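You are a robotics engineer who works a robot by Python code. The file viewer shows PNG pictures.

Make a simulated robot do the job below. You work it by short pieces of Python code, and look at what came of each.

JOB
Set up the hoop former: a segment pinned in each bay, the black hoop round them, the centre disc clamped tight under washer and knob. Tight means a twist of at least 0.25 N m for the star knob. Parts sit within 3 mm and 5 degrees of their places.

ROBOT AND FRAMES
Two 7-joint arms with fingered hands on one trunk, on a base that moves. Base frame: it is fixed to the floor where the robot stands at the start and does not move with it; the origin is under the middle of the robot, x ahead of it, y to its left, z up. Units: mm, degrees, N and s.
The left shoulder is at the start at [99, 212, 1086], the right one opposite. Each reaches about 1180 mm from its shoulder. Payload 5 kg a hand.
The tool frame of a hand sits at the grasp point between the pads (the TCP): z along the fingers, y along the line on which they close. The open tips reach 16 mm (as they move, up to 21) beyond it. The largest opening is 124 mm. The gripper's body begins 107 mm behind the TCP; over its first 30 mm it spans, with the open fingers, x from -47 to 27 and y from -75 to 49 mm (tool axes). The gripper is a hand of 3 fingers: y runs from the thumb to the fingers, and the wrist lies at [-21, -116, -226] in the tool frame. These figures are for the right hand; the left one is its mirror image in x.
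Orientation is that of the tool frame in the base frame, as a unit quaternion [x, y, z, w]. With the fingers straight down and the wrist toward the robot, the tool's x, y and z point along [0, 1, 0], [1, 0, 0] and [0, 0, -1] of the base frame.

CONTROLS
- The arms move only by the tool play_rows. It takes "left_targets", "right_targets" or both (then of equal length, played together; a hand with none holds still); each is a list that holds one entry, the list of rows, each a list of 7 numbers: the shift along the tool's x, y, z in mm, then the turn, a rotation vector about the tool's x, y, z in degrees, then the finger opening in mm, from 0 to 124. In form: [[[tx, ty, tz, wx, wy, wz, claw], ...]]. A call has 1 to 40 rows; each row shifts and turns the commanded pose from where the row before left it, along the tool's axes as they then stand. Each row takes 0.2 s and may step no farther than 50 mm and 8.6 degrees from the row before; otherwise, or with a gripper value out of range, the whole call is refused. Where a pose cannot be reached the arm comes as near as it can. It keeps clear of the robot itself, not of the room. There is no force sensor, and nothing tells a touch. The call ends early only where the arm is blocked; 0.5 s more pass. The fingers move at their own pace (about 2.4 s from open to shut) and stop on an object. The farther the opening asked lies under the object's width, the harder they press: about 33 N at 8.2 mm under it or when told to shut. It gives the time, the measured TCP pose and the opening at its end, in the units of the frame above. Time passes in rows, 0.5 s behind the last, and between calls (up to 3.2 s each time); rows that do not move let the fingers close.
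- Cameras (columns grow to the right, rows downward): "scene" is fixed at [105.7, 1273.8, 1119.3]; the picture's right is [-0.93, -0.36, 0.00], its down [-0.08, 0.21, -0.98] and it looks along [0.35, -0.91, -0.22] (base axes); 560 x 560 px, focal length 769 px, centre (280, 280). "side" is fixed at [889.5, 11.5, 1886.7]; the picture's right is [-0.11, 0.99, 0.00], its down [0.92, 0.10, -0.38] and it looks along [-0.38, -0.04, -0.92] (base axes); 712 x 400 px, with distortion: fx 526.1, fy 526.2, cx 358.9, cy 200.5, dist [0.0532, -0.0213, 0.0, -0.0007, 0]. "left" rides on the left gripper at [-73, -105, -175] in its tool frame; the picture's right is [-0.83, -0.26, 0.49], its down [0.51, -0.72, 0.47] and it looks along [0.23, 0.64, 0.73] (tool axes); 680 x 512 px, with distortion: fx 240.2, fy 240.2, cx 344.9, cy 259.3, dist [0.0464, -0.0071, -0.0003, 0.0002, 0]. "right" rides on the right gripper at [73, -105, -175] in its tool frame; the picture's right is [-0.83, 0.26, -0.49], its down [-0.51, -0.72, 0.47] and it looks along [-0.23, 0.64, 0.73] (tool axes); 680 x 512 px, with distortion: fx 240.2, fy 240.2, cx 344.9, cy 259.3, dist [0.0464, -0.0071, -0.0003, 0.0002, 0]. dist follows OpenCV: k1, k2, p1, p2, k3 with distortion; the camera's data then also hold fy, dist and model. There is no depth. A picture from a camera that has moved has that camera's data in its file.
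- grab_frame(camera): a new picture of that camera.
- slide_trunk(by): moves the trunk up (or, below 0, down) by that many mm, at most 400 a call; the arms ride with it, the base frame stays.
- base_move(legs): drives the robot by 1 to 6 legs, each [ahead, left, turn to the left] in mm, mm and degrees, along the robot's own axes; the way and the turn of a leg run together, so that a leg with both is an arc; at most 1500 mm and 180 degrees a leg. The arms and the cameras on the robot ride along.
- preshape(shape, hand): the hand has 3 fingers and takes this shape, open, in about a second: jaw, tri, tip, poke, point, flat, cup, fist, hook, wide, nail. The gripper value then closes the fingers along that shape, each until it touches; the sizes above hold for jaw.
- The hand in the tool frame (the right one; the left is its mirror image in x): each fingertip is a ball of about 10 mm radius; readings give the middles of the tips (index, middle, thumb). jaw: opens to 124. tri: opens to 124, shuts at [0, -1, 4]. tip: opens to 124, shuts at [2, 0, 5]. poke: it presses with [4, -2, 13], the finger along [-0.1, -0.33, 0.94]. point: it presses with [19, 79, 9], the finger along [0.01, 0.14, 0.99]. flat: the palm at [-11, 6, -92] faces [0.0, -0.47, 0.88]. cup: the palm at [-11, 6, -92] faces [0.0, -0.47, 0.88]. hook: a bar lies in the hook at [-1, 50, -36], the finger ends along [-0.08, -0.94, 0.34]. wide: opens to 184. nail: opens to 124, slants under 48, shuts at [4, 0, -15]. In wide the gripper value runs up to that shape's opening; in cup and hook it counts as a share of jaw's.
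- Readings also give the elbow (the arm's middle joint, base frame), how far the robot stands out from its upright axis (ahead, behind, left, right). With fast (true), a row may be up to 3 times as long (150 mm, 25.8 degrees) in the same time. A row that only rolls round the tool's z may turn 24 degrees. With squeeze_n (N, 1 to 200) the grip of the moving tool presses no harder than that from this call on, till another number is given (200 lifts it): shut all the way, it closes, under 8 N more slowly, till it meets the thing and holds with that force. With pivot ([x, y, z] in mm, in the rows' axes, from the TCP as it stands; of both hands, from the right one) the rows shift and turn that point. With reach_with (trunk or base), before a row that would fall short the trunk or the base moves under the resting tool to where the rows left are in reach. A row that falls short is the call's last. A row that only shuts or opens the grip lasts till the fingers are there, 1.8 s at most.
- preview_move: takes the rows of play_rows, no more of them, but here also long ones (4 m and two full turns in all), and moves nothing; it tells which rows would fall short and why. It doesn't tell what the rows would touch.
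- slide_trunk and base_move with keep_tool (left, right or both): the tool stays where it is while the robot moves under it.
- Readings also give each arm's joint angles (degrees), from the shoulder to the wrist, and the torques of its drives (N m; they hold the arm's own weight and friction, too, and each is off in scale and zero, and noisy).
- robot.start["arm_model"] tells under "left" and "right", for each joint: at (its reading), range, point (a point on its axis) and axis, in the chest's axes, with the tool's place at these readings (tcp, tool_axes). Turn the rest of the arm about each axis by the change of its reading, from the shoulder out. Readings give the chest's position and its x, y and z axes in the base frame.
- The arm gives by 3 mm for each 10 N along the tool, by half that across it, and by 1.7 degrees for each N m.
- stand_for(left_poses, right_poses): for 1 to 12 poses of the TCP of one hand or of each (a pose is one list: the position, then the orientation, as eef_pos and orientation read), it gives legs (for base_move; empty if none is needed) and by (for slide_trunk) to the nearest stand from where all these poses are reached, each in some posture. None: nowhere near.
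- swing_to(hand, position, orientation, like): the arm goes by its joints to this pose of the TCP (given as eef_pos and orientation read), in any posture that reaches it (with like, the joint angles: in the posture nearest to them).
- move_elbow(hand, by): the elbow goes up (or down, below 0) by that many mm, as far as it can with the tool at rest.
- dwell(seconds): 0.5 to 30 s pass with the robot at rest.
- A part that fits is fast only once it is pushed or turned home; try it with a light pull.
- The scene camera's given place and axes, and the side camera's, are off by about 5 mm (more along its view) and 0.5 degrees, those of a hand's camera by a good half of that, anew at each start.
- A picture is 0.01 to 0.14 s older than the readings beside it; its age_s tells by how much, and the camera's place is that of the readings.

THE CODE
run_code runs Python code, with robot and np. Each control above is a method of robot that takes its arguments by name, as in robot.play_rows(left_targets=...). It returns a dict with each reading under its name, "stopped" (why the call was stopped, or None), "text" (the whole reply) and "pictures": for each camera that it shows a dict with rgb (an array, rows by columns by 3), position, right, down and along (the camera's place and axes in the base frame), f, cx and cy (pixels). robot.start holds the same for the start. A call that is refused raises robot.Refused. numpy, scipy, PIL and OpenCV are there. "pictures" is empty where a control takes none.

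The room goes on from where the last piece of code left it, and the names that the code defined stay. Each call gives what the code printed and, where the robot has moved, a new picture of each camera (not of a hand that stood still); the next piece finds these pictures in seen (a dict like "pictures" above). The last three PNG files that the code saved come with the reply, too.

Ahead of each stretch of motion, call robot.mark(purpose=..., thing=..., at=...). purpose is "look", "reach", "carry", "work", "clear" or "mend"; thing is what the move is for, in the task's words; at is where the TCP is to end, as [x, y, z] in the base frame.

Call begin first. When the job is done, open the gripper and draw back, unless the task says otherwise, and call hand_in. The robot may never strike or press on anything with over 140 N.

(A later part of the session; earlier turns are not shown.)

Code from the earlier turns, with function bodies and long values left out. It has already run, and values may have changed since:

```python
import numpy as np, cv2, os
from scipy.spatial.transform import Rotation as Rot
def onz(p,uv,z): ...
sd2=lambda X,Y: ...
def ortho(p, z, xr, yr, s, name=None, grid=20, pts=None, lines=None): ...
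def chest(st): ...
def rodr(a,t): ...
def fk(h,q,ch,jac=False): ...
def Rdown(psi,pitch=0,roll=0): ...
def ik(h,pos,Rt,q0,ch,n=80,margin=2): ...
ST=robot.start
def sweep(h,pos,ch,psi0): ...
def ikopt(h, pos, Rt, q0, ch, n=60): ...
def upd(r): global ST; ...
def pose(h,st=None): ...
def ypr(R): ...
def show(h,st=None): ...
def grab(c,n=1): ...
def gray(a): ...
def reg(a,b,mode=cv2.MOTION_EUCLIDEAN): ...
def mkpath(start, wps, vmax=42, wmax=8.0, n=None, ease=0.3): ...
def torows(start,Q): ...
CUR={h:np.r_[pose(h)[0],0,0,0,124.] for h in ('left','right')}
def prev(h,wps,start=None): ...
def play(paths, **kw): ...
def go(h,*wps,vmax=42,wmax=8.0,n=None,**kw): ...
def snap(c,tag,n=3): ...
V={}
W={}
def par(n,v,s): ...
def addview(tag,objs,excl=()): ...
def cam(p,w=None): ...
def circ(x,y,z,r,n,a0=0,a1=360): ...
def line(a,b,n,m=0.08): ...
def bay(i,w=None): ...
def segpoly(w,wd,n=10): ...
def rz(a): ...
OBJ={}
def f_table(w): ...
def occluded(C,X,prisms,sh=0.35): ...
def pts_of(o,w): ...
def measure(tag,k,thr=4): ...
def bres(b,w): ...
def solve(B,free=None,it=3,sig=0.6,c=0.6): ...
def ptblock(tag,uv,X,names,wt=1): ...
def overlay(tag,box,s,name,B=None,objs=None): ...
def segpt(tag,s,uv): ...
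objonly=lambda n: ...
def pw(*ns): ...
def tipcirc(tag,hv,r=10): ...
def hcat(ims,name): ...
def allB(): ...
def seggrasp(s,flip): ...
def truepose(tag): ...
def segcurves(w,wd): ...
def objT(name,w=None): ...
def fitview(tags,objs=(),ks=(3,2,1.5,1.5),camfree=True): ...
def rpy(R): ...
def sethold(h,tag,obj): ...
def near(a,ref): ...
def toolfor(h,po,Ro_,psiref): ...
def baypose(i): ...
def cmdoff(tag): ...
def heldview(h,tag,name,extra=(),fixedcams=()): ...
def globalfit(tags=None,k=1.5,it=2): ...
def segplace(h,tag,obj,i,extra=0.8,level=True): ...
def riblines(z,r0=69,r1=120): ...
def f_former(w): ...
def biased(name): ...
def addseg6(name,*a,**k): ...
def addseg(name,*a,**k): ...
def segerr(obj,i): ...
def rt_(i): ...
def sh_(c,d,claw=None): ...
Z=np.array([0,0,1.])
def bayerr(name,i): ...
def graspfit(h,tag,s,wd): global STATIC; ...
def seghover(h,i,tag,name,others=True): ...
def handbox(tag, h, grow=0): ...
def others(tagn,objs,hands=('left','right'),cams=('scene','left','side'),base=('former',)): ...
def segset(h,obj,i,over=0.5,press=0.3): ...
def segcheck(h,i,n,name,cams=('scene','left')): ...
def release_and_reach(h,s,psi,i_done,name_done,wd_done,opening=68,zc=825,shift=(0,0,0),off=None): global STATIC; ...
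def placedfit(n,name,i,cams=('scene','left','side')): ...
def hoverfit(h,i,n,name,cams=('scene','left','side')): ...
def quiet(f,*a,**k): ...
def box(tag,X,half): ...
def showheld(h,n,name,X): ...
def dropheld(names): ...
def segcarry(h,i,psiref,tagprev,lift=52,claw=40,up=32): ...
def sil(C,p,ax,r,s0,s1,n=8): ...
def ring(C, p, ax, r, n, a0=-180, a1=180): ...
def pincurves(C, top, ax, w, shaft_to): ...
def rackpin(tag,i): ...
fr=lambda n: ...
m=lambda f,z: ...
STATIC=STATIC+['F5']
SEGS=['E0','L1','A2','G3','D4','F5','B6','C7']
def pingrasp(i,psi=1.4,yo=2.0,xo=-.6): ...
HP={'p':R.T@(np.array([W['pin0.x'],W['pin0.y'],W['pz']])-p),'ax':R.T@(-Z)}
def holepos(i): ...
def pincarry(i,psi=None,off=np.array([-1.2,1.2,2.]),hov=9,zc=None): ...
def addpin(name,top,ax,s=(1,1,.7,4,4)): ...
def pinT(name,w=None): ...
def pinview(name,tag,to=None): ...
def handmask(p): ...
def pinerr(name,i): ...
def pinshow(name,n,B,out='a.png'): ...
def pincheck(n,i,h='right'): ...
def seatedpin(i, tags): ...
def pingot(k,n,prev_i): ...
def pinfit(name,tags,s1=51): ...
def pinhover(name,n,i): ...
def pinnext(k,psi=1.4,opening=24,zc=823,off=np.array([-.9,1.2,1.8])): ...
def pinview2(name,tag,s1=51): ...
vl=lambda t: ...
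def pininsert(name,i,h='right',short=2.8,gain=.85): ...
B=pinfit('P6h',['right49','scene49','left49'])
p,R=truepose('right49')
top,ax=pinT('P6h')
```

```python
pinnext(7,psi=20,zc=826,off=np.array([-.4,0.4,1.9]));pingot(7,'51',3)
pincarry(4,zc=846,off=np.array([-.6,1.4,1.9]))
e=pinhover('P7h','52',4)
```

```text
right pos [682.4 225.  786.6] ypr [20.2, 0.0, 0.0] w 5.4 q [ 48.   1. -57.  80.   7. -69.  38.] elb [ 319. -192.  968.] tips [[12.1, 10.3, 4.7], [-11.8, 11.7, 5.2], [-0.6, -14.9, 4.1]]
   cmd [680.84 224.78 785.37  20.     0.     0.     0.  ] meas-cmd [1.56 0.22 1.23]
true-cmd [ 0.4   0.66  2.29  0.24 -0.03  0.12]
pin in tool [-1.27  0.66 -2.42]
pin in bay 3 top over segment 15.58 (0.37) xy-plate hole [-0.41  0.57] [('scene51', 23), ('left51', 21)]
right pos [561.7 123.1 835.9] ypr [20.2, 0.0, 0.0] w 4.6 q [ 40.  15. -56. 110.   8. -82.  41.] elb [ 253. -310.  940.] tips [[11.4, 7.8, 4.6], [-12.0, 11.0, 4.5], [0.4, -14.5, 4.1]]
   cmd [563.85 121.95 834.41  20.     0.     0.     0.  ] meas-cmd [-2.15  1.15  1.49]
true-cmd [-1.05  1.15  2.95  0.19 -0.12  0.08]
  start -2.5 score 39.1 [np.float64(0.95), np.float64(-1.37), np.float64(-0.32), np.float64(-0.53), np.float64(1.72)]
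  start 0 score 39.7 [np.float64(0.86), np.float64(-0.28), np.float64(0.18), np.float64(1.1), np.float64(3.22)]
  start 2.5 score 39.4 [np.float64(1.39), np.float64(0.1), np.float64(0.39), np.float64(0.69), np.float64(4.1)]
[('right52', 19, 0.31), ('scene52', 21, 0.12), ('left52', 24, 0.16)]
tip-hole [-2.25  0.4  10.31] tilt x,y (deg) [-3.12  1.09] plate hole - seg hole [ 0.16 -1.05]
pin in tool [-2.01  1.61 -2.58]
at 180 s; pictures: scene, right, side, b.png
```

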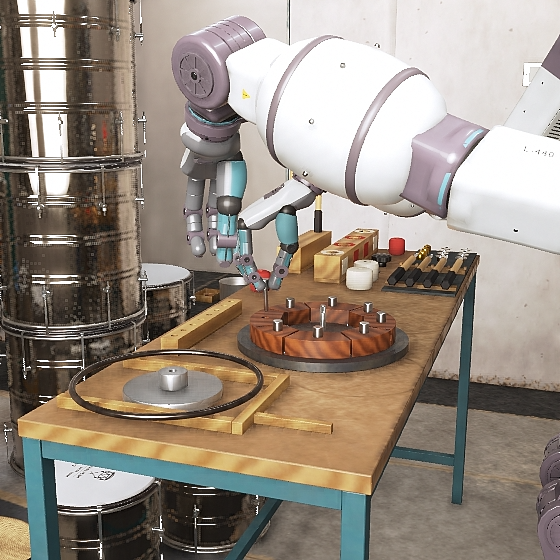

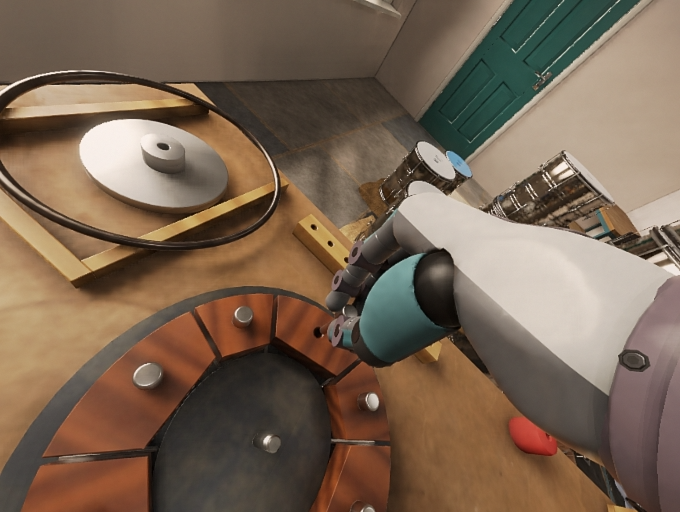

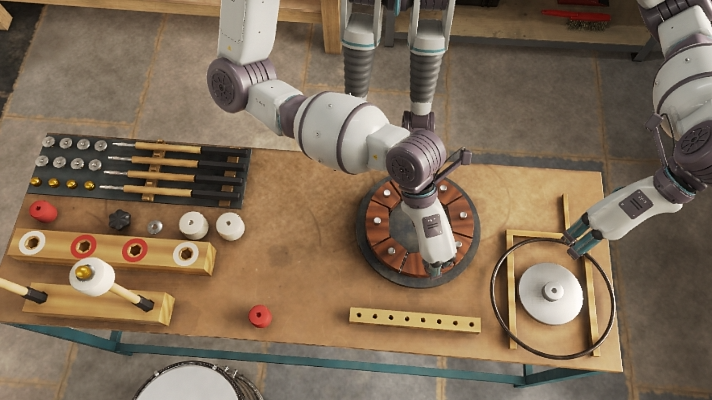

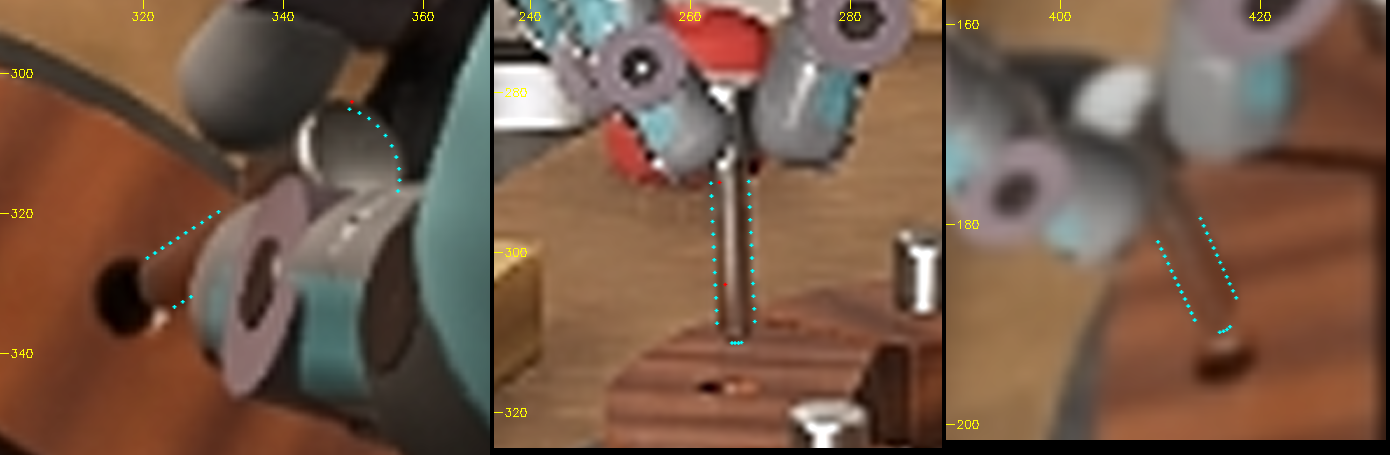

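```python
pininsert('P7h',4,short=3.0,gain=.8);pincheck('53',4)
```

```text
tip-hole [-2.25  0.4  10.31] tilt x,y (deg) [-3.12  1.09] plate hole - seg hole [ 0.16 -1.05]
right pos [562.3 121.5 791.7] ypr [20.07, -1.97, -1.42] w 4.2 q [ 37.  16. -58. 106.   2. -76.  42.] elb [ 235. -314.  931.] tips [[12.0, 8.9, 4.7], [-13.0, 10.8, 5.4], [0.2, -13.9, 2.9]]
   cmd [563.93 121.61 788.48  20.03  -2.04  -1.68   0.  ] meas-cmd [-1.63 -0.11  3.22]
true-cmd [-0.73  1.39  3.32  0.16 -0.05  0.33]
pin top if not slipped [ 1.04 -0.72 19.75]
at 182 s; pictures: scene, right, side, a.png
```

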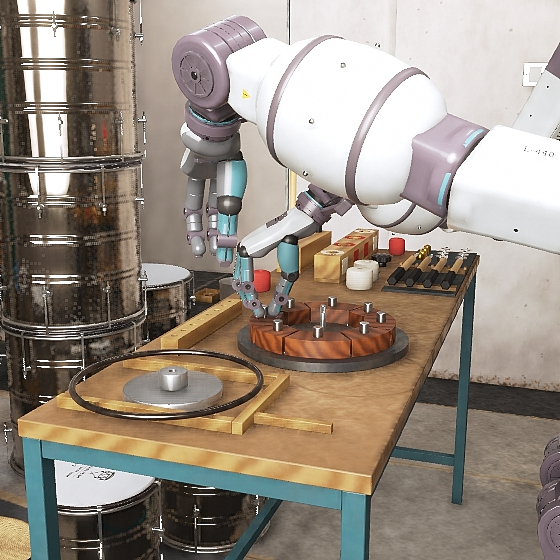

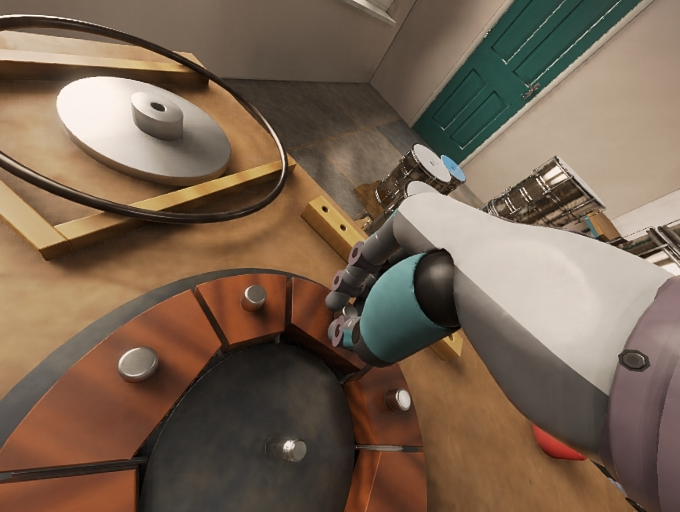

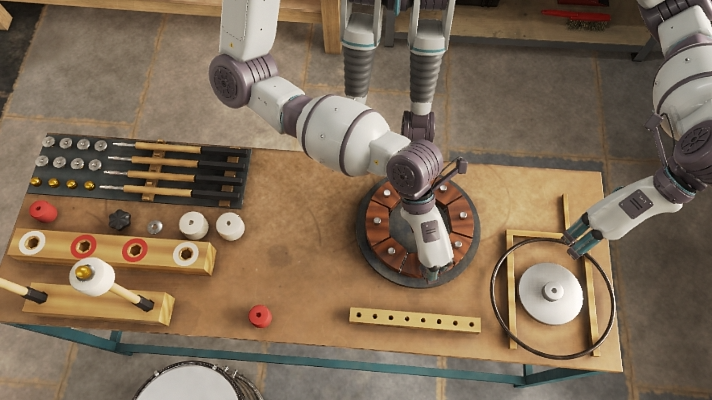

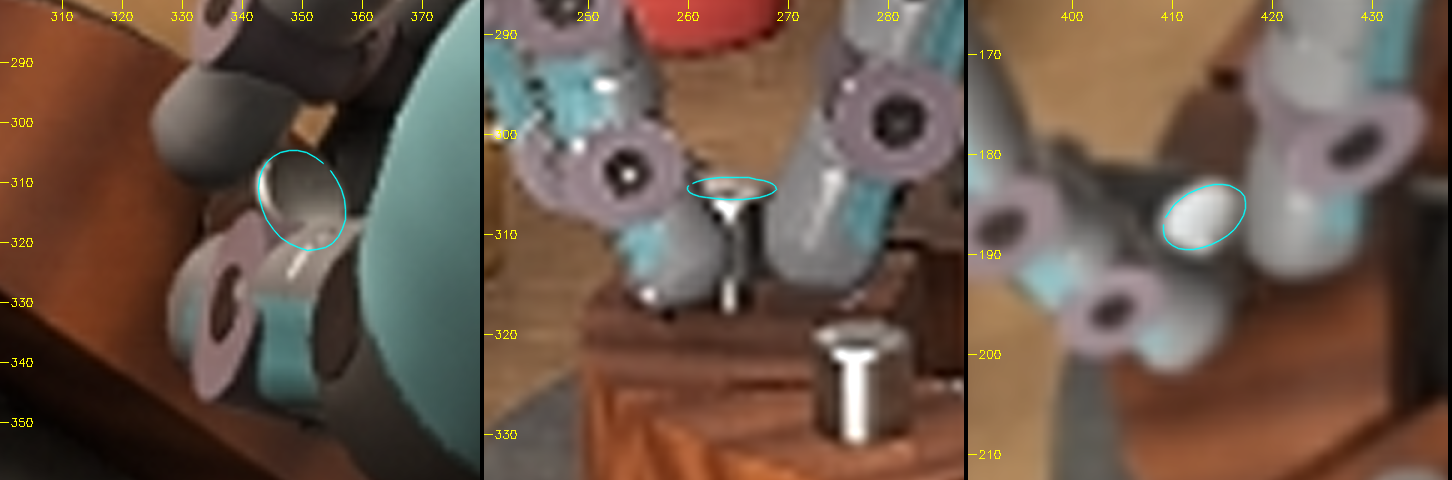

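```python
for n,v,s in [('hR',127,4),('hr',4,1.5)]: par(n,v,s)
def addhoop(name,c,n=(0,0,1),s=(8,8,5,1.5,1.5)):
    for i in range(5): par(f'{name}.{i}',0,s[i])
    OBJ[name]=dict(c=np.array(c,float),n=np.array(n,float))
def hoopT(name,w=None):
    w=w or W;o=OBJ[name];x=np.array([w[f'{name}.{i}'] for i in range(5)])
    return o['c']+x[:3],Rot.from_rotvec([x[3],x[4],0],degrees=True).as_matrix()@o['n']
def hoopview(name,tag,N=120,sides=(1,-1)):
    nm=f'{name}@{tag}';C=cam(tag)['position']
    def f(w):
        c,n=hoopT(name,w);u=np.array([1,0,0.])-n*n[0];u/=np.linalg.norm(u);v=np.cross(n,u);a=np.linspace(0,2*np.pi,N,endpoint=False)[:,None]
        X=c+w['hR']*(np.cos(a)*u+np.sin(a)*v);T=-np.sin(a)*u+np.cos(a)*v;D=X-C;s=np.cross(D,T);s/=np.linalg.norm(s,axis=1)[:,None]
        return [(X+sg*w['hr']*s,T) for sg in sides]
    OBJ[nm]=dict(f=f,names=[f'{name}.{i}' for i in range(5)]+['hR','hr'],occ=lambda w:[]);return nm
def fitobj(tags,mk,fr,ks=(4,3,2,1.5),occs=None,thr=4):
    sv={t:(V[t]['objs'],V[t].get('occs',[])) for t in tags}
    for k in ks:
        B=[]
        for t in tags:
            o=mk(t);V[t]['objs']=o if isinstance(o,list) else [o];V[t]['occs']=list(occs or []);B+=measure(t,k,thr)
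        solve(B,fr,it=2,c=max(.6,k/3))
    for t in tags: V[t]['objs'],V[t]['occs']=sv[t]
    print([(b['tag'],len(b['idx']),round(float(np.median(np.abs(bres(b,W)))),2)) for b in B]);return B
print(onz(cam('side10'),[sd2(73,700),sd2(802,810),sd2(385,416),sd2(490,1125)],751))
addhoop('hp0',[600,395,751])
htags=['side10','scene10','left0','left6','right49','right50','right46','right47','right44']
B=fitobj(htags,lambda t:hoopview('hp0',t),lambda n:n.startswith('hp0.') or n in('hR','hr'),ks=(6,4,3,2,1.5,1.5))
print(hoopT('hp0'));pw('hR','hr')
overlay('right49',(0,70,340,340),4,'a.png',B,objs=['hp0@right49'])
ortho(cam('side10'),746,(330,770),(230,560),3,'b.png',20);
```

```text
[[594.47 268.96 751.  ]
 [605.54 526.02 751.  ]
 [472.79 384.12 751.  ]
 [727.22 411.75 751.  ]]
[('side10', 201, 0.22), ('scene10', 230, 0.25), ('left0', 223, 0.1), ('left6', 144, 0.24), ('right49', 230, 0.28), ('right50', 219, 0.32), ('right46', 236, 0.26), ('right47', 235, 0.26), ('right44', 224, 0.25)]
(array([600.36, 396.59, 751.13]), array([-0.,  0.,  1.]))
hR=128.08(0.04)  hr=4.10(0.02)
at 182 s; pictures: a.png, b.png
```

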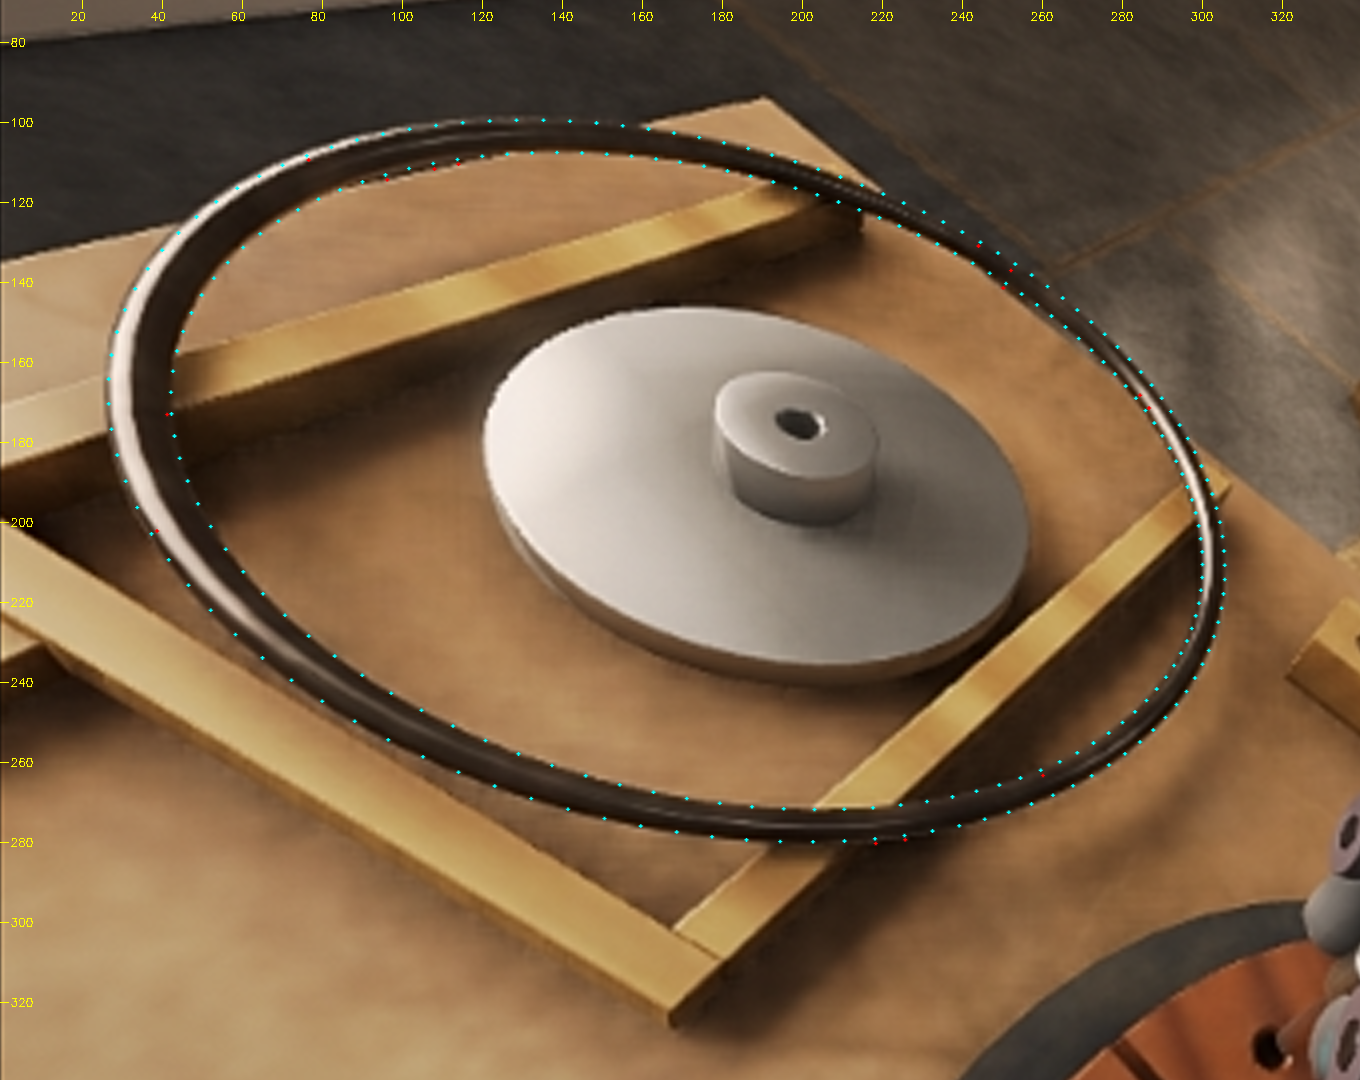

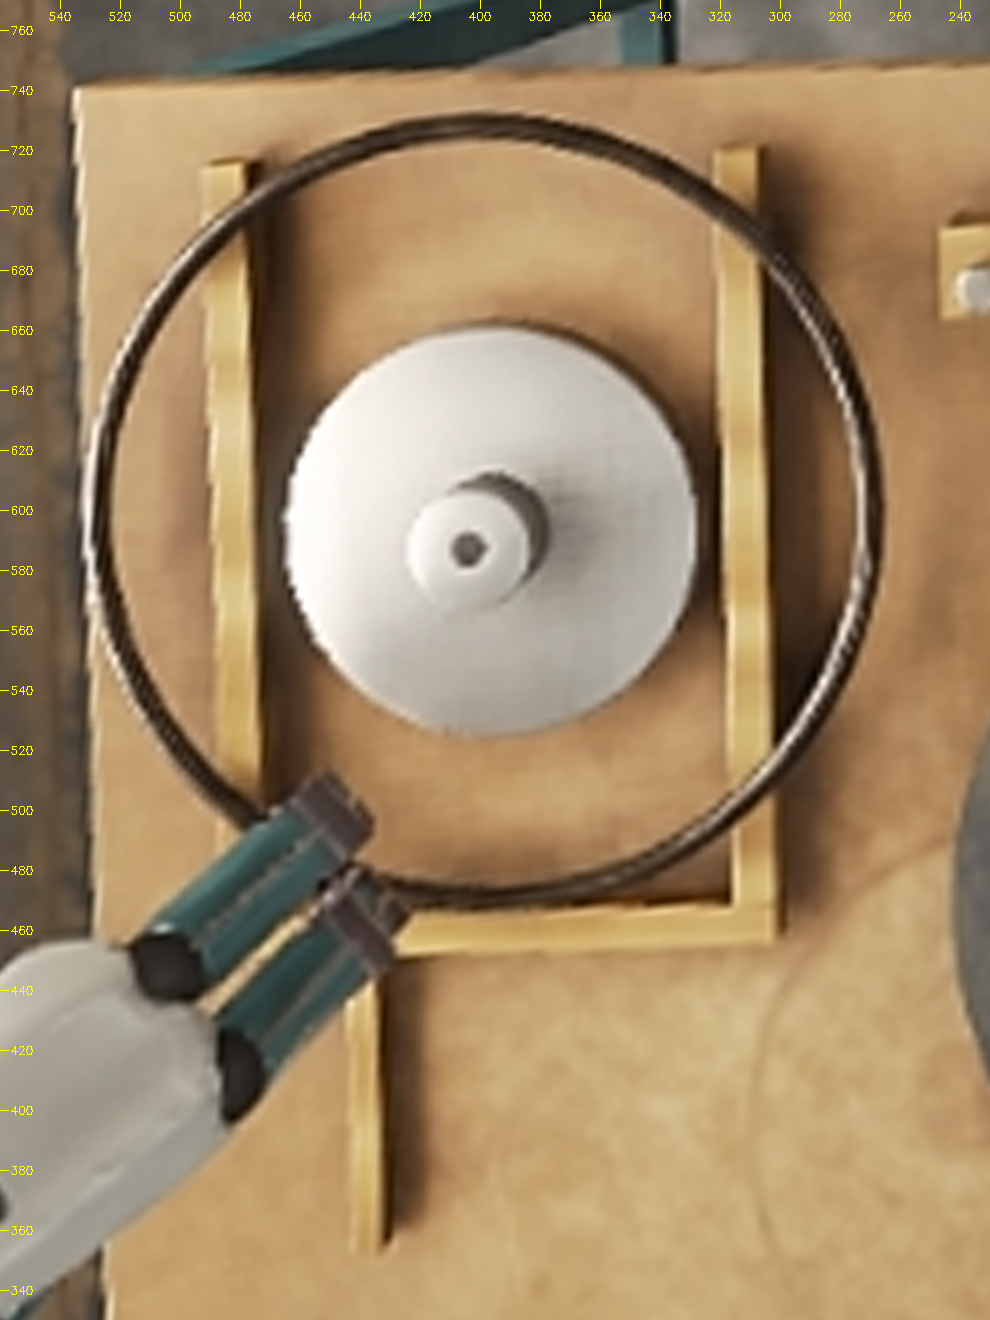

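```python
PIT=-28.;TUBE=np.array([0,-1.3,2.7])
def hgrip(c,az,back=0,inw=0,claw=18):
    u=np.array([np.cos(np.radians(az)),np.sin(np.radians(az)),0]);psi=near(az+180,0);R=Rdown(psi,PIT)
    return np.r_[c+W['hR']*u-R@TUBE-R[:,2]*back+R[:,1]*inw,psi,PIT,0,claw]
HC0=hoopT('hp0')[0];FC=np.array([W['fx'],W['fy'],0])
AZ0={'right':-72,'left':108};AZ1={'right':-56.6,'left':123.4}
def prev2(wps):
    n=len(wps['left']);a={}
    for h in wps: a[h+'_targets']=[torows(CUR[h],np.array(wps[h],float))]
    return robot.preview_move(**a)
wp={}
for h in ('left','right'):
    c=CUR[h];g=hgrip(HC0,AZ0[h]);p0=hgrip(HC0,AZ0[h],45)
    wp[h]=[sh_(c,40*Z) if h=='right' else c,sh_((c+p0)/2,Z*(45 if h=='right' else 0)),p0,g,hgrip(HC0+70*Z,AZ0[h]),hgrip((HC0+FC)*[.5,.5,0]+825*Z,(AZ0[h]+AZ1[h])/2),hgrip(FC+825*Z,AZ1[h]),hgrip(FC+781*Z,AZ1[h]),hgrip(FC+765*Z,AZ1[h],inw=18)]
    print(h,np.array(wp[h]).round(0))
print(prev2(wp)['text'])
# own model: postures along the way
def simarm(h,wps,q=None,step=25):
    q=np.array(ST[h+'_joint angles']) if q is None else q;ch=chest(ST);a=CUR[h];out=[]
    for w in wps:
        n=int(max(2,np.linalg.norm(w[:3]-a[:3])/step,np.abs(w[3:6]-a[3:6]).max()/6))
        for k in range(n):
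            x=a+(w-a)*(k+1)/n;q,ok=ik(h,x[:3],Rdown(*x[3:6]),q,ch,20,margin=.5)
        a=w;pts=fk(h,q,ch)[2];out.append((ok,q.round(),pts[3].round(),pts[5].round()))
    return out
for h in wp:
    for o in simarm(h,wp[h]): print(h,o)
```

```text
left [[520. 400. 940. -50.   0.   0.  50.]
 [537. 469. 867. -61. -14.   0.  34.]
 [554. 539. 794. -72. -28.   0.  18.]
 [561. 519. 754. -72. -28.   0.  18.]
 [561. 519. 824. -72. -28.   0.  18.]
 [479. 364. 828. -64. -28.   0.  18.]
 [399. 207. 828. -57. -28.   0.  18.]
 [399. 207. 784. -57. -28.   0.  18.]
 [408. 193. 776. -57. -28.   0.  18.]]
right [[564. 122. 828.  20.  -2.  -2.   0.]
 [605. 188. 836.  64. -15.  -1.   9.]
 [647. 255. 794. 108. -28.   0.  18.]
 [640. 275. 754. 108. -28.   0.  18.]
 [640. 275. 824. 108. -28.   0.  18.]
 [591. 133. 828. 116. -28.   0.  18.]
 [540.  -7. 828. 123. -28.   0.  18.]
 [540.  -7. 784. 123. -28.   0.  18.]
 [532.   6. 776. 123. -28.   0.  18.]]
every row is in reach
left fingertips at the last pose, as now bent (base frame): [[420.0, 162.0, 789.0], [440.0, 175.0, 789.0], [392.0, 219.0, 758.0]]
right fingertips at the last pose, as now bent (base frame): [[515.0, 8.0, 778.0], [535.0, 23.0, 779.0], [537.0, -3.0, 769.0]]
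left (True, array([ 10.,  47.,  10., 115.,  73., -81., -35.]), array([  45.,  566., 1030.]), array([ 462.,  502., 1166.]))
left (True, array([ 10.,  43.,  14.,  95.,  91., -80., -68.]), array([  42.,  545., 1009.]), array([ 475.,  626., 1058.]))
left (True, array([ 24.,  42.,  10.,  61., 102., -95., -99.]), array([ 127.,  533., 1011.]), array([510., 743., 939.]))
left (True, array([  25.,   39.,    8.,   58.,  101.,  -93., -102.]), array([ 138.,  517., 1000.]), array([517., 723., 899.]))
left (True, array([ 22.,  42.,  11.,  67., 103., -93., -93.]), array([ 118.,  534., 1009.]), array([517., 723., 969.]))
left (True, array([  0.,  33.,  17., 101.,  98., -76., -77.]), array([-27., 480., 959.]), array([408., 560., 973.]))
left (True, array([-13.,  22.,  12., 123.,  81., -62., -65.]), array([-140.,  395.,  942.]), array([302., 392., 973.]))
left (True, array([-13.,  20.,  11., 118.,  82., -61., -71.]), array([-141.,  383.,  937.]), array([302., 392., 929.]))
left (True, array([-12.,  20.,   9., 117.,  80., -61., -71.]), array([-132.,  376.,  931.]), array([311., 379., 921.]))
right (True, array([ 39.,  15., -57., 109.,   4., -80.,  41.]), array([ 248., -311.,  937.]), array([ 453.,   65., 1050.]))
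right (True, array([ 53.,  22., -67.,  98.,  44., -43.,   0.]), array([ 332., -360., 1012.]), array([ 547.,   27., 1024.]))
right (True, array([ 63.,   4., -66.,  51., 114., -63., -90.]), array([ 401., -210., 1051.]), array([731.,  63., 939.]))
right (True, array([ 62.,  -1., -66.,  43., 114., -63., -96.]), array([ 394., -172., 1045.]), array([725.,  83., 899.]))
right (True, array([ 64.,   4., -67.,  55., 113., -61., -86.]), array([ 406., -212., 1058.]), array([725.,  83., 969.]))
right (True, array([ 61.,  19., -66.,  71., 116., -69., -88.]), array([ 377., -339., 1048.]), array([700., -46., 973.]))
right (True, array([ 58.,  32., -65.,  80., 120., -78., -94.]), array([ 333., -440., 1061.]), array([ 673., -169.,  973.]))
right (True, array([ 56.,  30., -66.,  75., 119., -78., -99.]), array([ 330., -425., 1046.]), array([ 673., -169.,  929.]))
right (True, array([ 55.,  29., -66.,  76., 118., -77., -98.]), array([ 328., -419., 1041.]), array([ 664., -156.,  921.]))
at 182 s; pictures: scene, side
```

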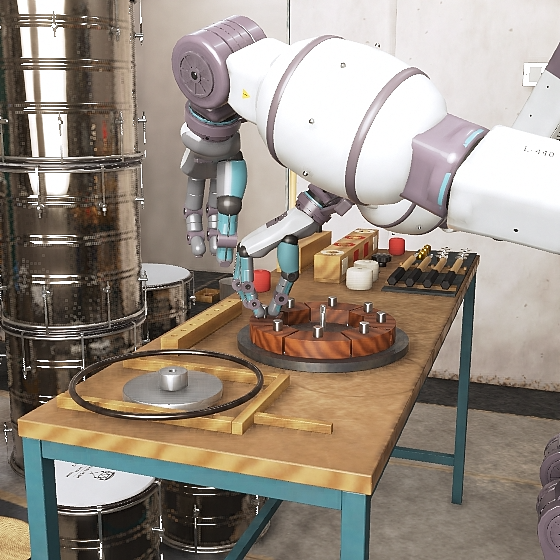

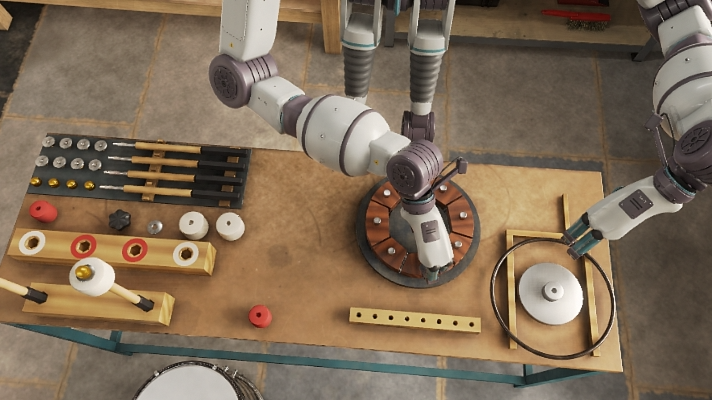

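```python
robot.mark(purpose="reach",thing="black hoop",at=hgrip(HC0,AZ0['right'])[:3].round().tolist())
r=upd(robot.preshape(shape='tri',hand='left'));CUR['left'][6]=124
OFFS={'left':np.array([.3,1.2,1.2]),'right':np.array([-.6,1.2,2.2])}
c=CUR['right'].copy();c[6]=24;p0=sh_(hgrip(HC0,AZ0['right'],45,2,20),-OFFS['right'])
m=lambda f,z,pf:np.r_[c[:2]*(1-f)+p0[:2]*f,z,c[3]*(1-f)+p0[3]*f,PIT*pf,0,24]
QR=np.r_[[c],mkpath(c,[m(0,c[2]+22,0),m(.25,832,.05),m(.8,830,.75),p0],vmax=36)]
cl=CUR['left'].copy();p1=sh_(hgrip(HC0,AZ0['left'],45,2,20),-OFFS['left']);cl[6]=20
QL=mkpath(cl,[np.r_[cl[:2]*.35+p1[:2]*.65,860,-64,-18,0,20],p1],n=len(QR))
play({'left':QL,'right':QR})
for h in ('left','right'): snap(h,h+'54');addview(h+'54',STATIC)
tg=others('54',SEGS,cams=('scene','side'));quiet(fitview,tg);seatedpin(4,['scene54'])
for h in ('left','right'): V[h+'54']['objs']=['table']+(['former'] if h=='right' else ['former']+SEGS)+[hoopview('hp0',h+'54',240)];V[h+'54']['excl']=handbox(h+'54','left' if h=='right' else 'right')
B=fitview(['left54','right54']);print(cmdoff('left54'),cmdoff('right54'))
hcat([overlay('left54',(250,200,480,440),3,None,B),overlay('right54',(200,200,430,440),3,None,B)],'a.png')
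```

```text
left pos [556.3 536.2 795. ] ypr [-71.99, -28.25, 0.09] w 20.1 q [ 24.  41.  11.  62. 101. -95. -98.] elb [ 123.  532. 1007.] tips [[-12.5, 20.0, 4.8], [12.4, 20.1, 5.3], [-0.6, -21.4, 4.3]]
   cmd [554.46 535.72 793.6  -72.   -28.     0.    20.  ] meas-cmd [1.84 0.48 1.4 ]
right pos [645.3 255.6 794.3] ypr [107.95, -28.22, -0.12] w 21.6 q [ 59.   2. -57.  51. 105. -66. -89.] elb [ 384. -196. 1031.] tips [[11.5, 20.3, 4.9], [-12.3, 20.1, 5.0], [-0.3, -20.3, 3.2]]
   cmd [646.56 255.05 792.6  108.   -28.     0.    20.  ] meas-cmd [-1.26  0.55  1.7 ]
pin in bay 4 top over segment 16.40 (9.00) xy-plate hole [0. 0.] []
left54 [('table', 79, 0.19), ('former', 83, 0.14), ('E0', 49, 0.48), ('L1', 74, 0.31), ('A2', 74, 0.18), ('G3', 76, 0.38), ('D4', 64, 0.27), ('F5', 58, 0.43), ('B6', 67, 0.52), ('C7', 56, 0.5), ('hp0@left54', 262, 0.26)]
right54 [('table', 42, 0.18), ('former', 53, 0.28), ('hp0@right54', 238, 0.45)]
[ 1.11  1.56  1.69 -0.02 -0.21  0.19] [-0.73  1.52  2.64  0.08 -0.33 -0.16]
at 186 s; pictures: scene, right, left, side, a.png
```

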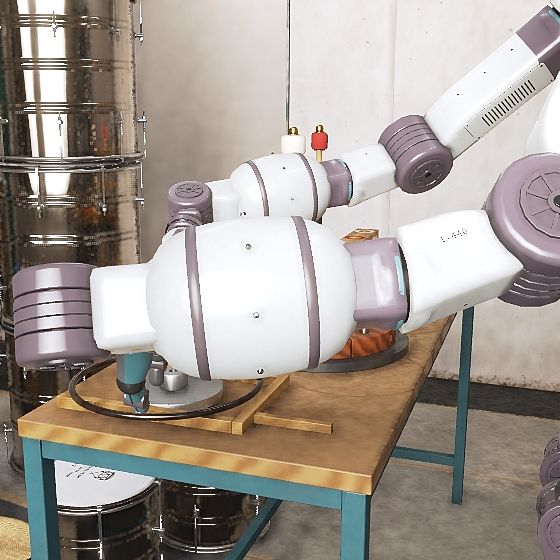

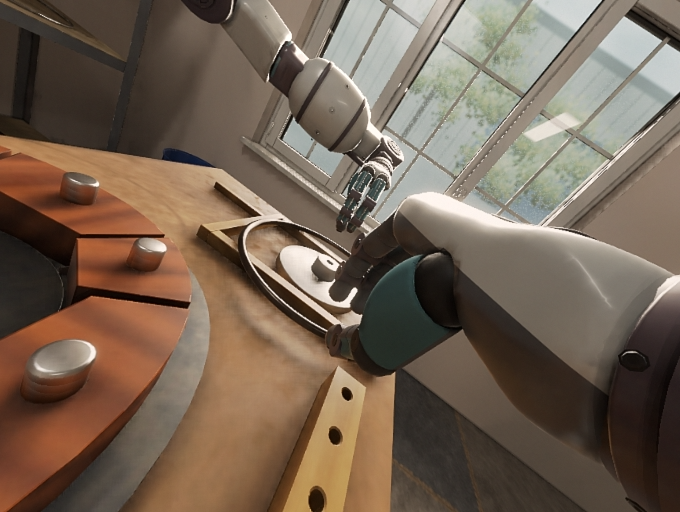

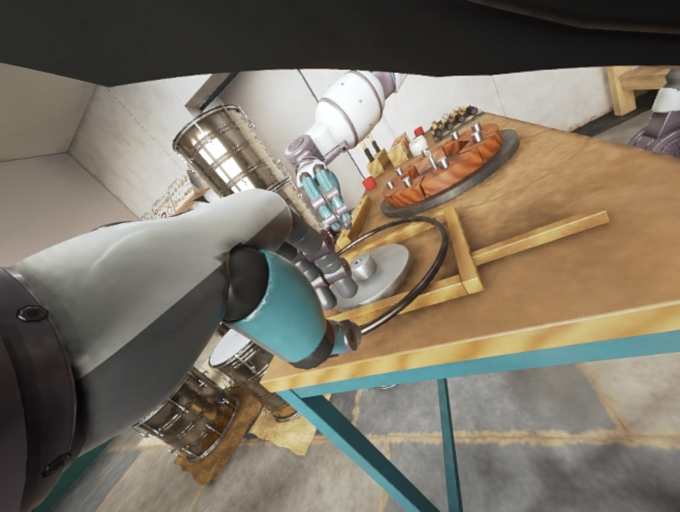

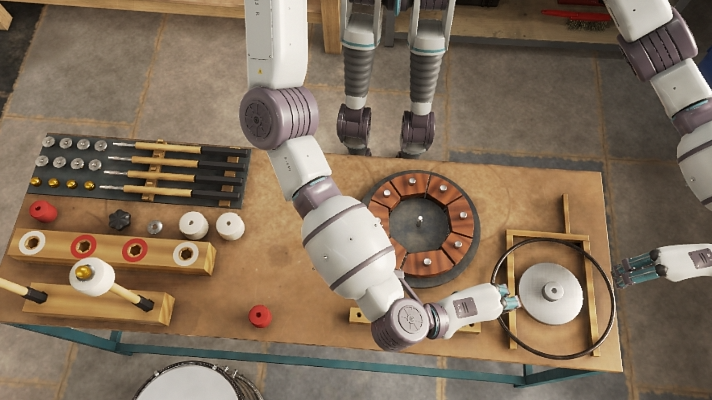

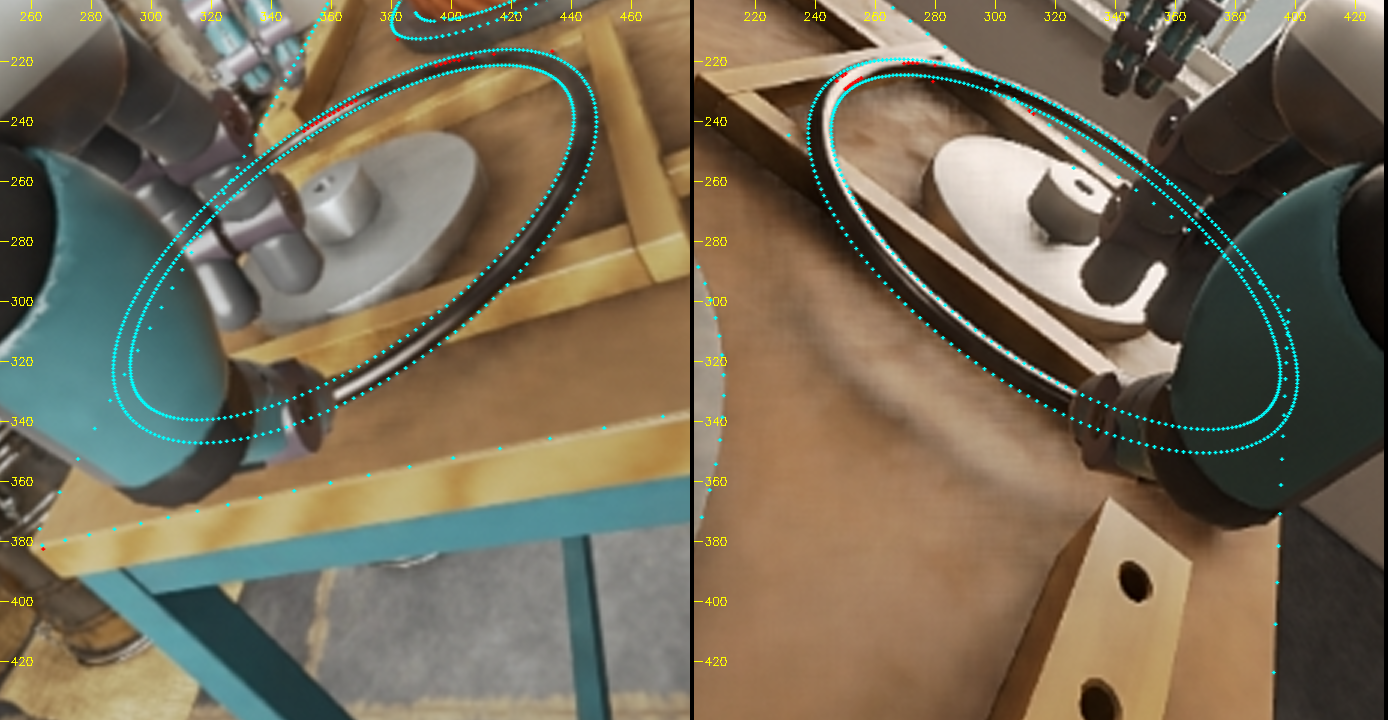

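```python
AZ0={'right':-74,'left':106}
OFFS={h:cmdoff(h+'54')[:3] for h in ('left','right')}
Q={}
for h in ('left','right'):
    g=sh_(hgrip(HC0,AZ0[h],0,1.7,20),-OFFS[h]);g1=sh_(hgrip(HC0,AZ0[h],20,1.7,20),-OFFS[h])
    q=mkpath(CUR[h],[g1,g],n=5);Q[h]=np.r_[q,[sh_(g,0*Z,0)]]
play(Q,squeeze_n=20)
def hoopviews(n,name,c,nrm=(0,0,1),s=(2,2,2,1,1),ks=(3,2,1.5)):
    tags=[]
    for h in ('left','right'):
        t=h+n;snap(h,t);addview(t,STATIC,handbox(t,'left' if h=='right' else 'right') if False else ());V[t]['excl']=handbox(t,'left' if h=='right' else 'right')+([(0,0,680,90)] if h=='left' else []);tags.append(t)
    tg=others(n,SEGS,cams=('scene','side'));quiet(fitview,tags+tg)
    addhoop(name,c,nrm,s);B=fitobj(tags+tg,lambda t:hoopview(name,t,180),lambda k:k.startswith(name+'.'),ks=ks,occs=STATIC)
    cc,nn=hoopT(name);print('hoop centre',cc,'tilt',np.degrees(nn[:2]))
    for h in ('left','right'):
        p,R=truepose(h+n);d=p+R@TUBE-cc;d-=nn*(d@nn);X=cc+d/np.linalg.norm(d)*W['hR'];print(h,'tube in tool',R.T@(X-p),'true-cmd',cmdoff(h+n))
    return B
B=hoopviews('55','hp1',HC0)
hcat([overlay('left55',(250,200,480,440),3,None,B,objs=['hp1@left55']),overlay('right55',(200,200,430,440),3,None,B,objs=['hp1@right55'])],'a.png')
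```

```text
left pos [564.3 516.6 753.7] ypr [-73.93, -28.21, 0.23] w 7.9 q [  27.   38.    8.   56.   99.  -95. -103.] elb [150. 514. 995.] tips [[-13.3, 8.3, 6.2], [12.4, 9.9, 4.5], [-0.3, -18.3, 3.4]]
   cmd [564.33 516.82 753.23 -74.   -28.     0.     0.  ] meas-cmd [-0.03 -0.22  0.47]
right pos [634.  273.9 754.9] ypr [106.14, -28.03, -0.12] w 6.3 q [ 57.  -0. -58.  47. 105. -63. -92.] elb [ 374. -178. 1020.] tips [[12.5, 10.5, 5.9], [-11.5, 11.4, 5.0], [-0.3, -17.5, 3.1]]
   cmd [636.01 273.28 752.28 106.   -28.     0.     0.  ] meas-cmd [-2.01  0.62  2.62]
[('left55', 162, 0.25), ('right55', 140, 0.54), ('side55', 274, 0.29)]
hoop centre [599.9  396.22 750.55] tilt [-0.02  0.08]
left tube in tool [-0.01 -3.44  3.08] true-cmd [-0.08  0.77  1.47  0.09 -0.19  0.2 ]
right tube in tool [ 0.01 -2.55  3.86] true-cmd [-1.65  0.03  3.07  0.34 -0.1  -0.1 ]
at 189 s; pictures: scene, right, left, side, a.png
```

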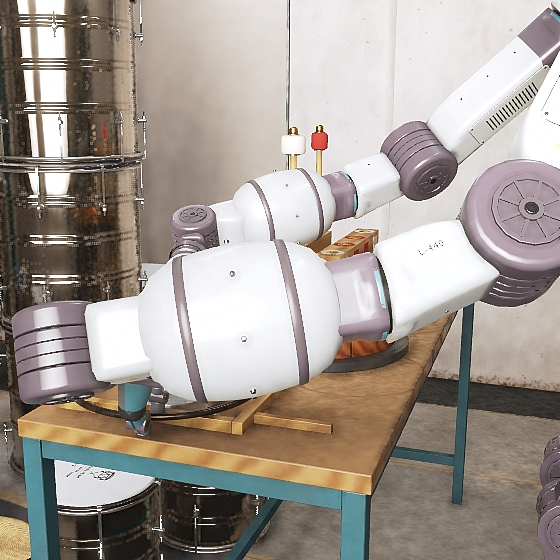

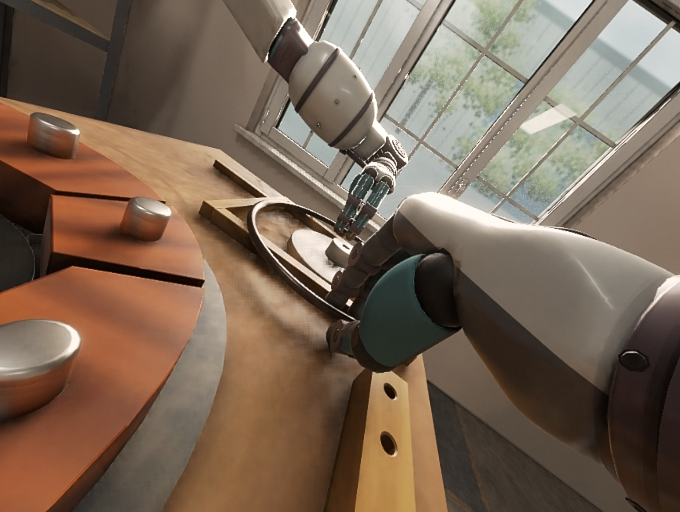

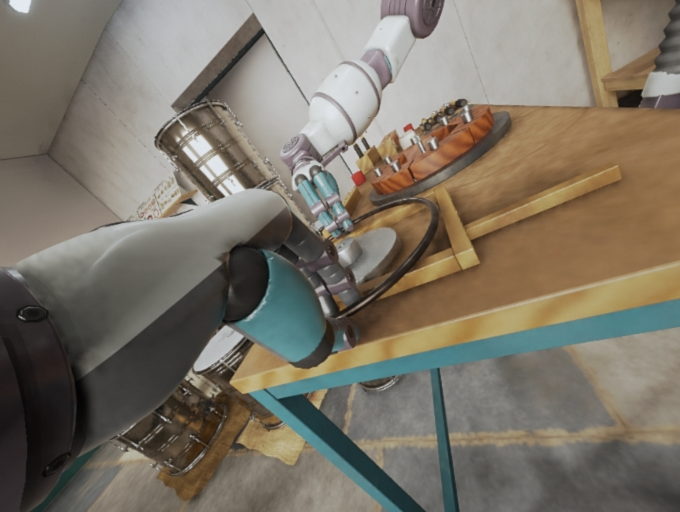

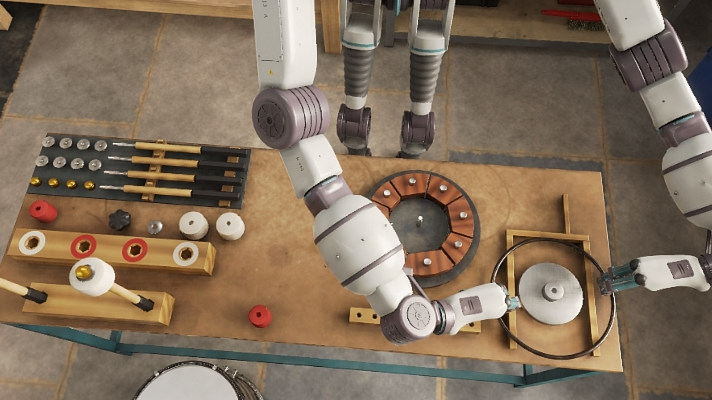

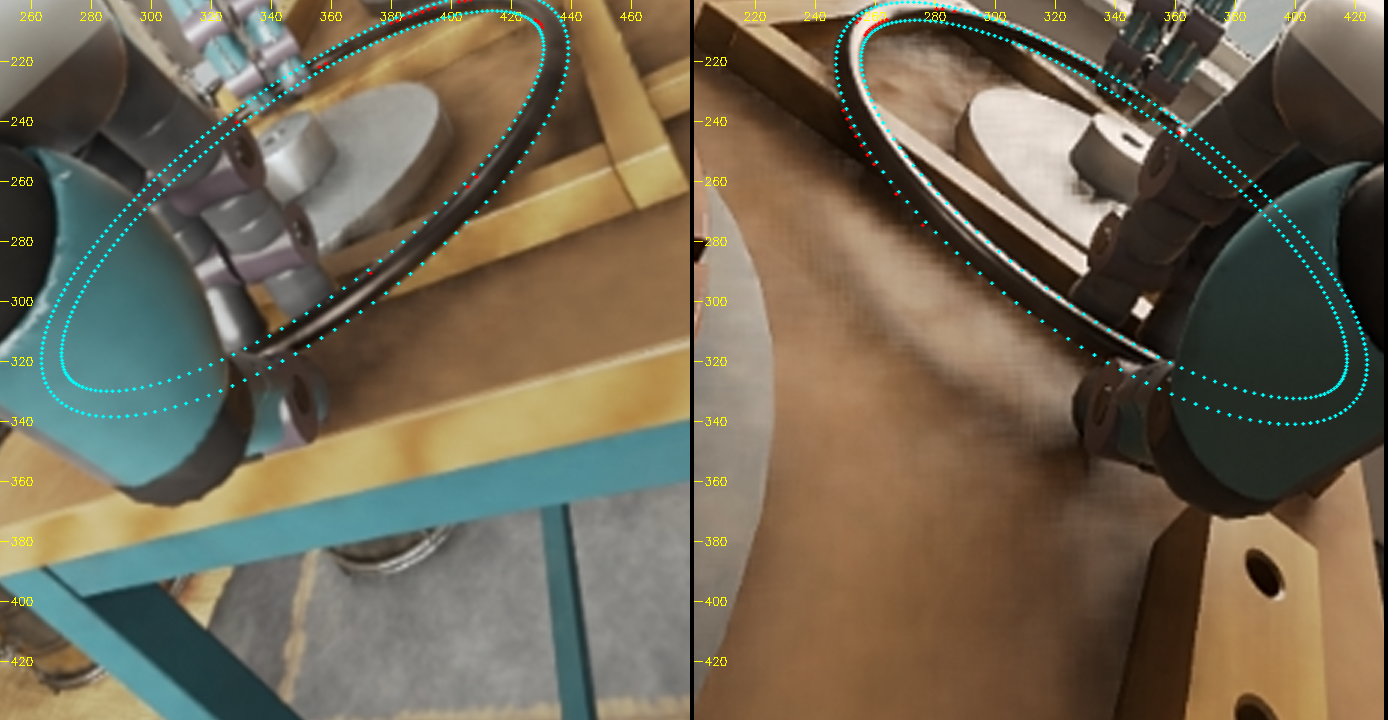

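```python
HC=hoopT('hp1')[0];REF={h:CUR[h].copy() for h in CUR}
def rigid(path,c0,ref):
    # path rows: [x,y,z,turn] of the hoop centre
    out={}
    for h in ref:
        out[h]=np.array([np.r_[q[:3]+rz(q[3])@(ref[h][:3]-c0),ref[h][3]+q[3],ref[h][4:]] for q in path])
    return out
turn=17.4;tgt=np.r_[FC[:2],797]
m=lambda f,z:np.r_[HC[:2]*(1-f)+tgt[:2]*f,z,turn*f,0,0,0]
Pth=np.r_[[m(0,HC[2]+3),m(0,HC[2]+11)],mkpath(m(0,HC[2]+11),[m(0,HC[2]+38),m(.18,826),m(.88,826),m(1,810),m(1,797)],vmax=26)]
robot.mark(purpose="carry",thing="black hoop",at=hgrip(FC+781*Z,AZ1['right'])[:3].round().tolist())
play(rigid(Pth,HC,REF))
B=hoopviews('56','hp2',tgt);print('former',FC)
hcat([overlay('left56',(250,160,520,440),2.6,None,B,objs=['hp2@left56']),overlay('right56',(170,160,440,440),2.6,None,B,objs=['hp2@right56'])],'a.png');overlay('side56',(340,150,500,300),6,'b.png',B,objs=['hp2@side56']);
```

```text
left pos [400.9 204.1 798.6] ypr [-56.67, -28.38, -0.04] w 4.6 q [-13.  18.  12. 120.  80. -64. -69.] elb [-138.  372.  930.] tips [[-11.9, 9.6, 4.8], [13.0, 8.2, 5.1], [0.0, -14.7, 2.8]]
   cmd [399.74 204.04 799.68 -56.6  -28.     0.     0.  ] meas-cmd [ 1.16  0.06 -1.08]
right pos [539.   -6.4 800.5] ypr [123.03, -28.16, 0.1] w 4.4 q [ 52.  29. -56.  77. 112. -83. -94.] elb [ 311. -415. 1023.] tips [[12.4, 9.2, 4.8], [-13.3, 9.3, 4.8], [0.7, -14.4, 3.3]]
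   cmd [540.97  -6.92 798.73 123.4  -28.     0.     0.  ] meas-cmd [-1.97  0.52  1.77]
[('left56', 162, 0.24), ('right56', 155, 0.53), ('scene56', 137, 0.13), ('side56', 266, 0.22)]
hoop centre [470.04  99.98 796.65] tilt [1.64 1.25]
left tube in tool [-0.03 -3.63  1.94] true-cmd [ 0.44  0.55  0.11 -0.1  -0.32  0.09]
right tube in tool [ 0.04 -3.41  2.63] true-cmd [-2.16  0.95  2.21 -0.19 -0.19  0.21]
former [469.75  99.59   0.  ]
at 193 s; pictures: scene, right, left, side, a.png, b.png
```

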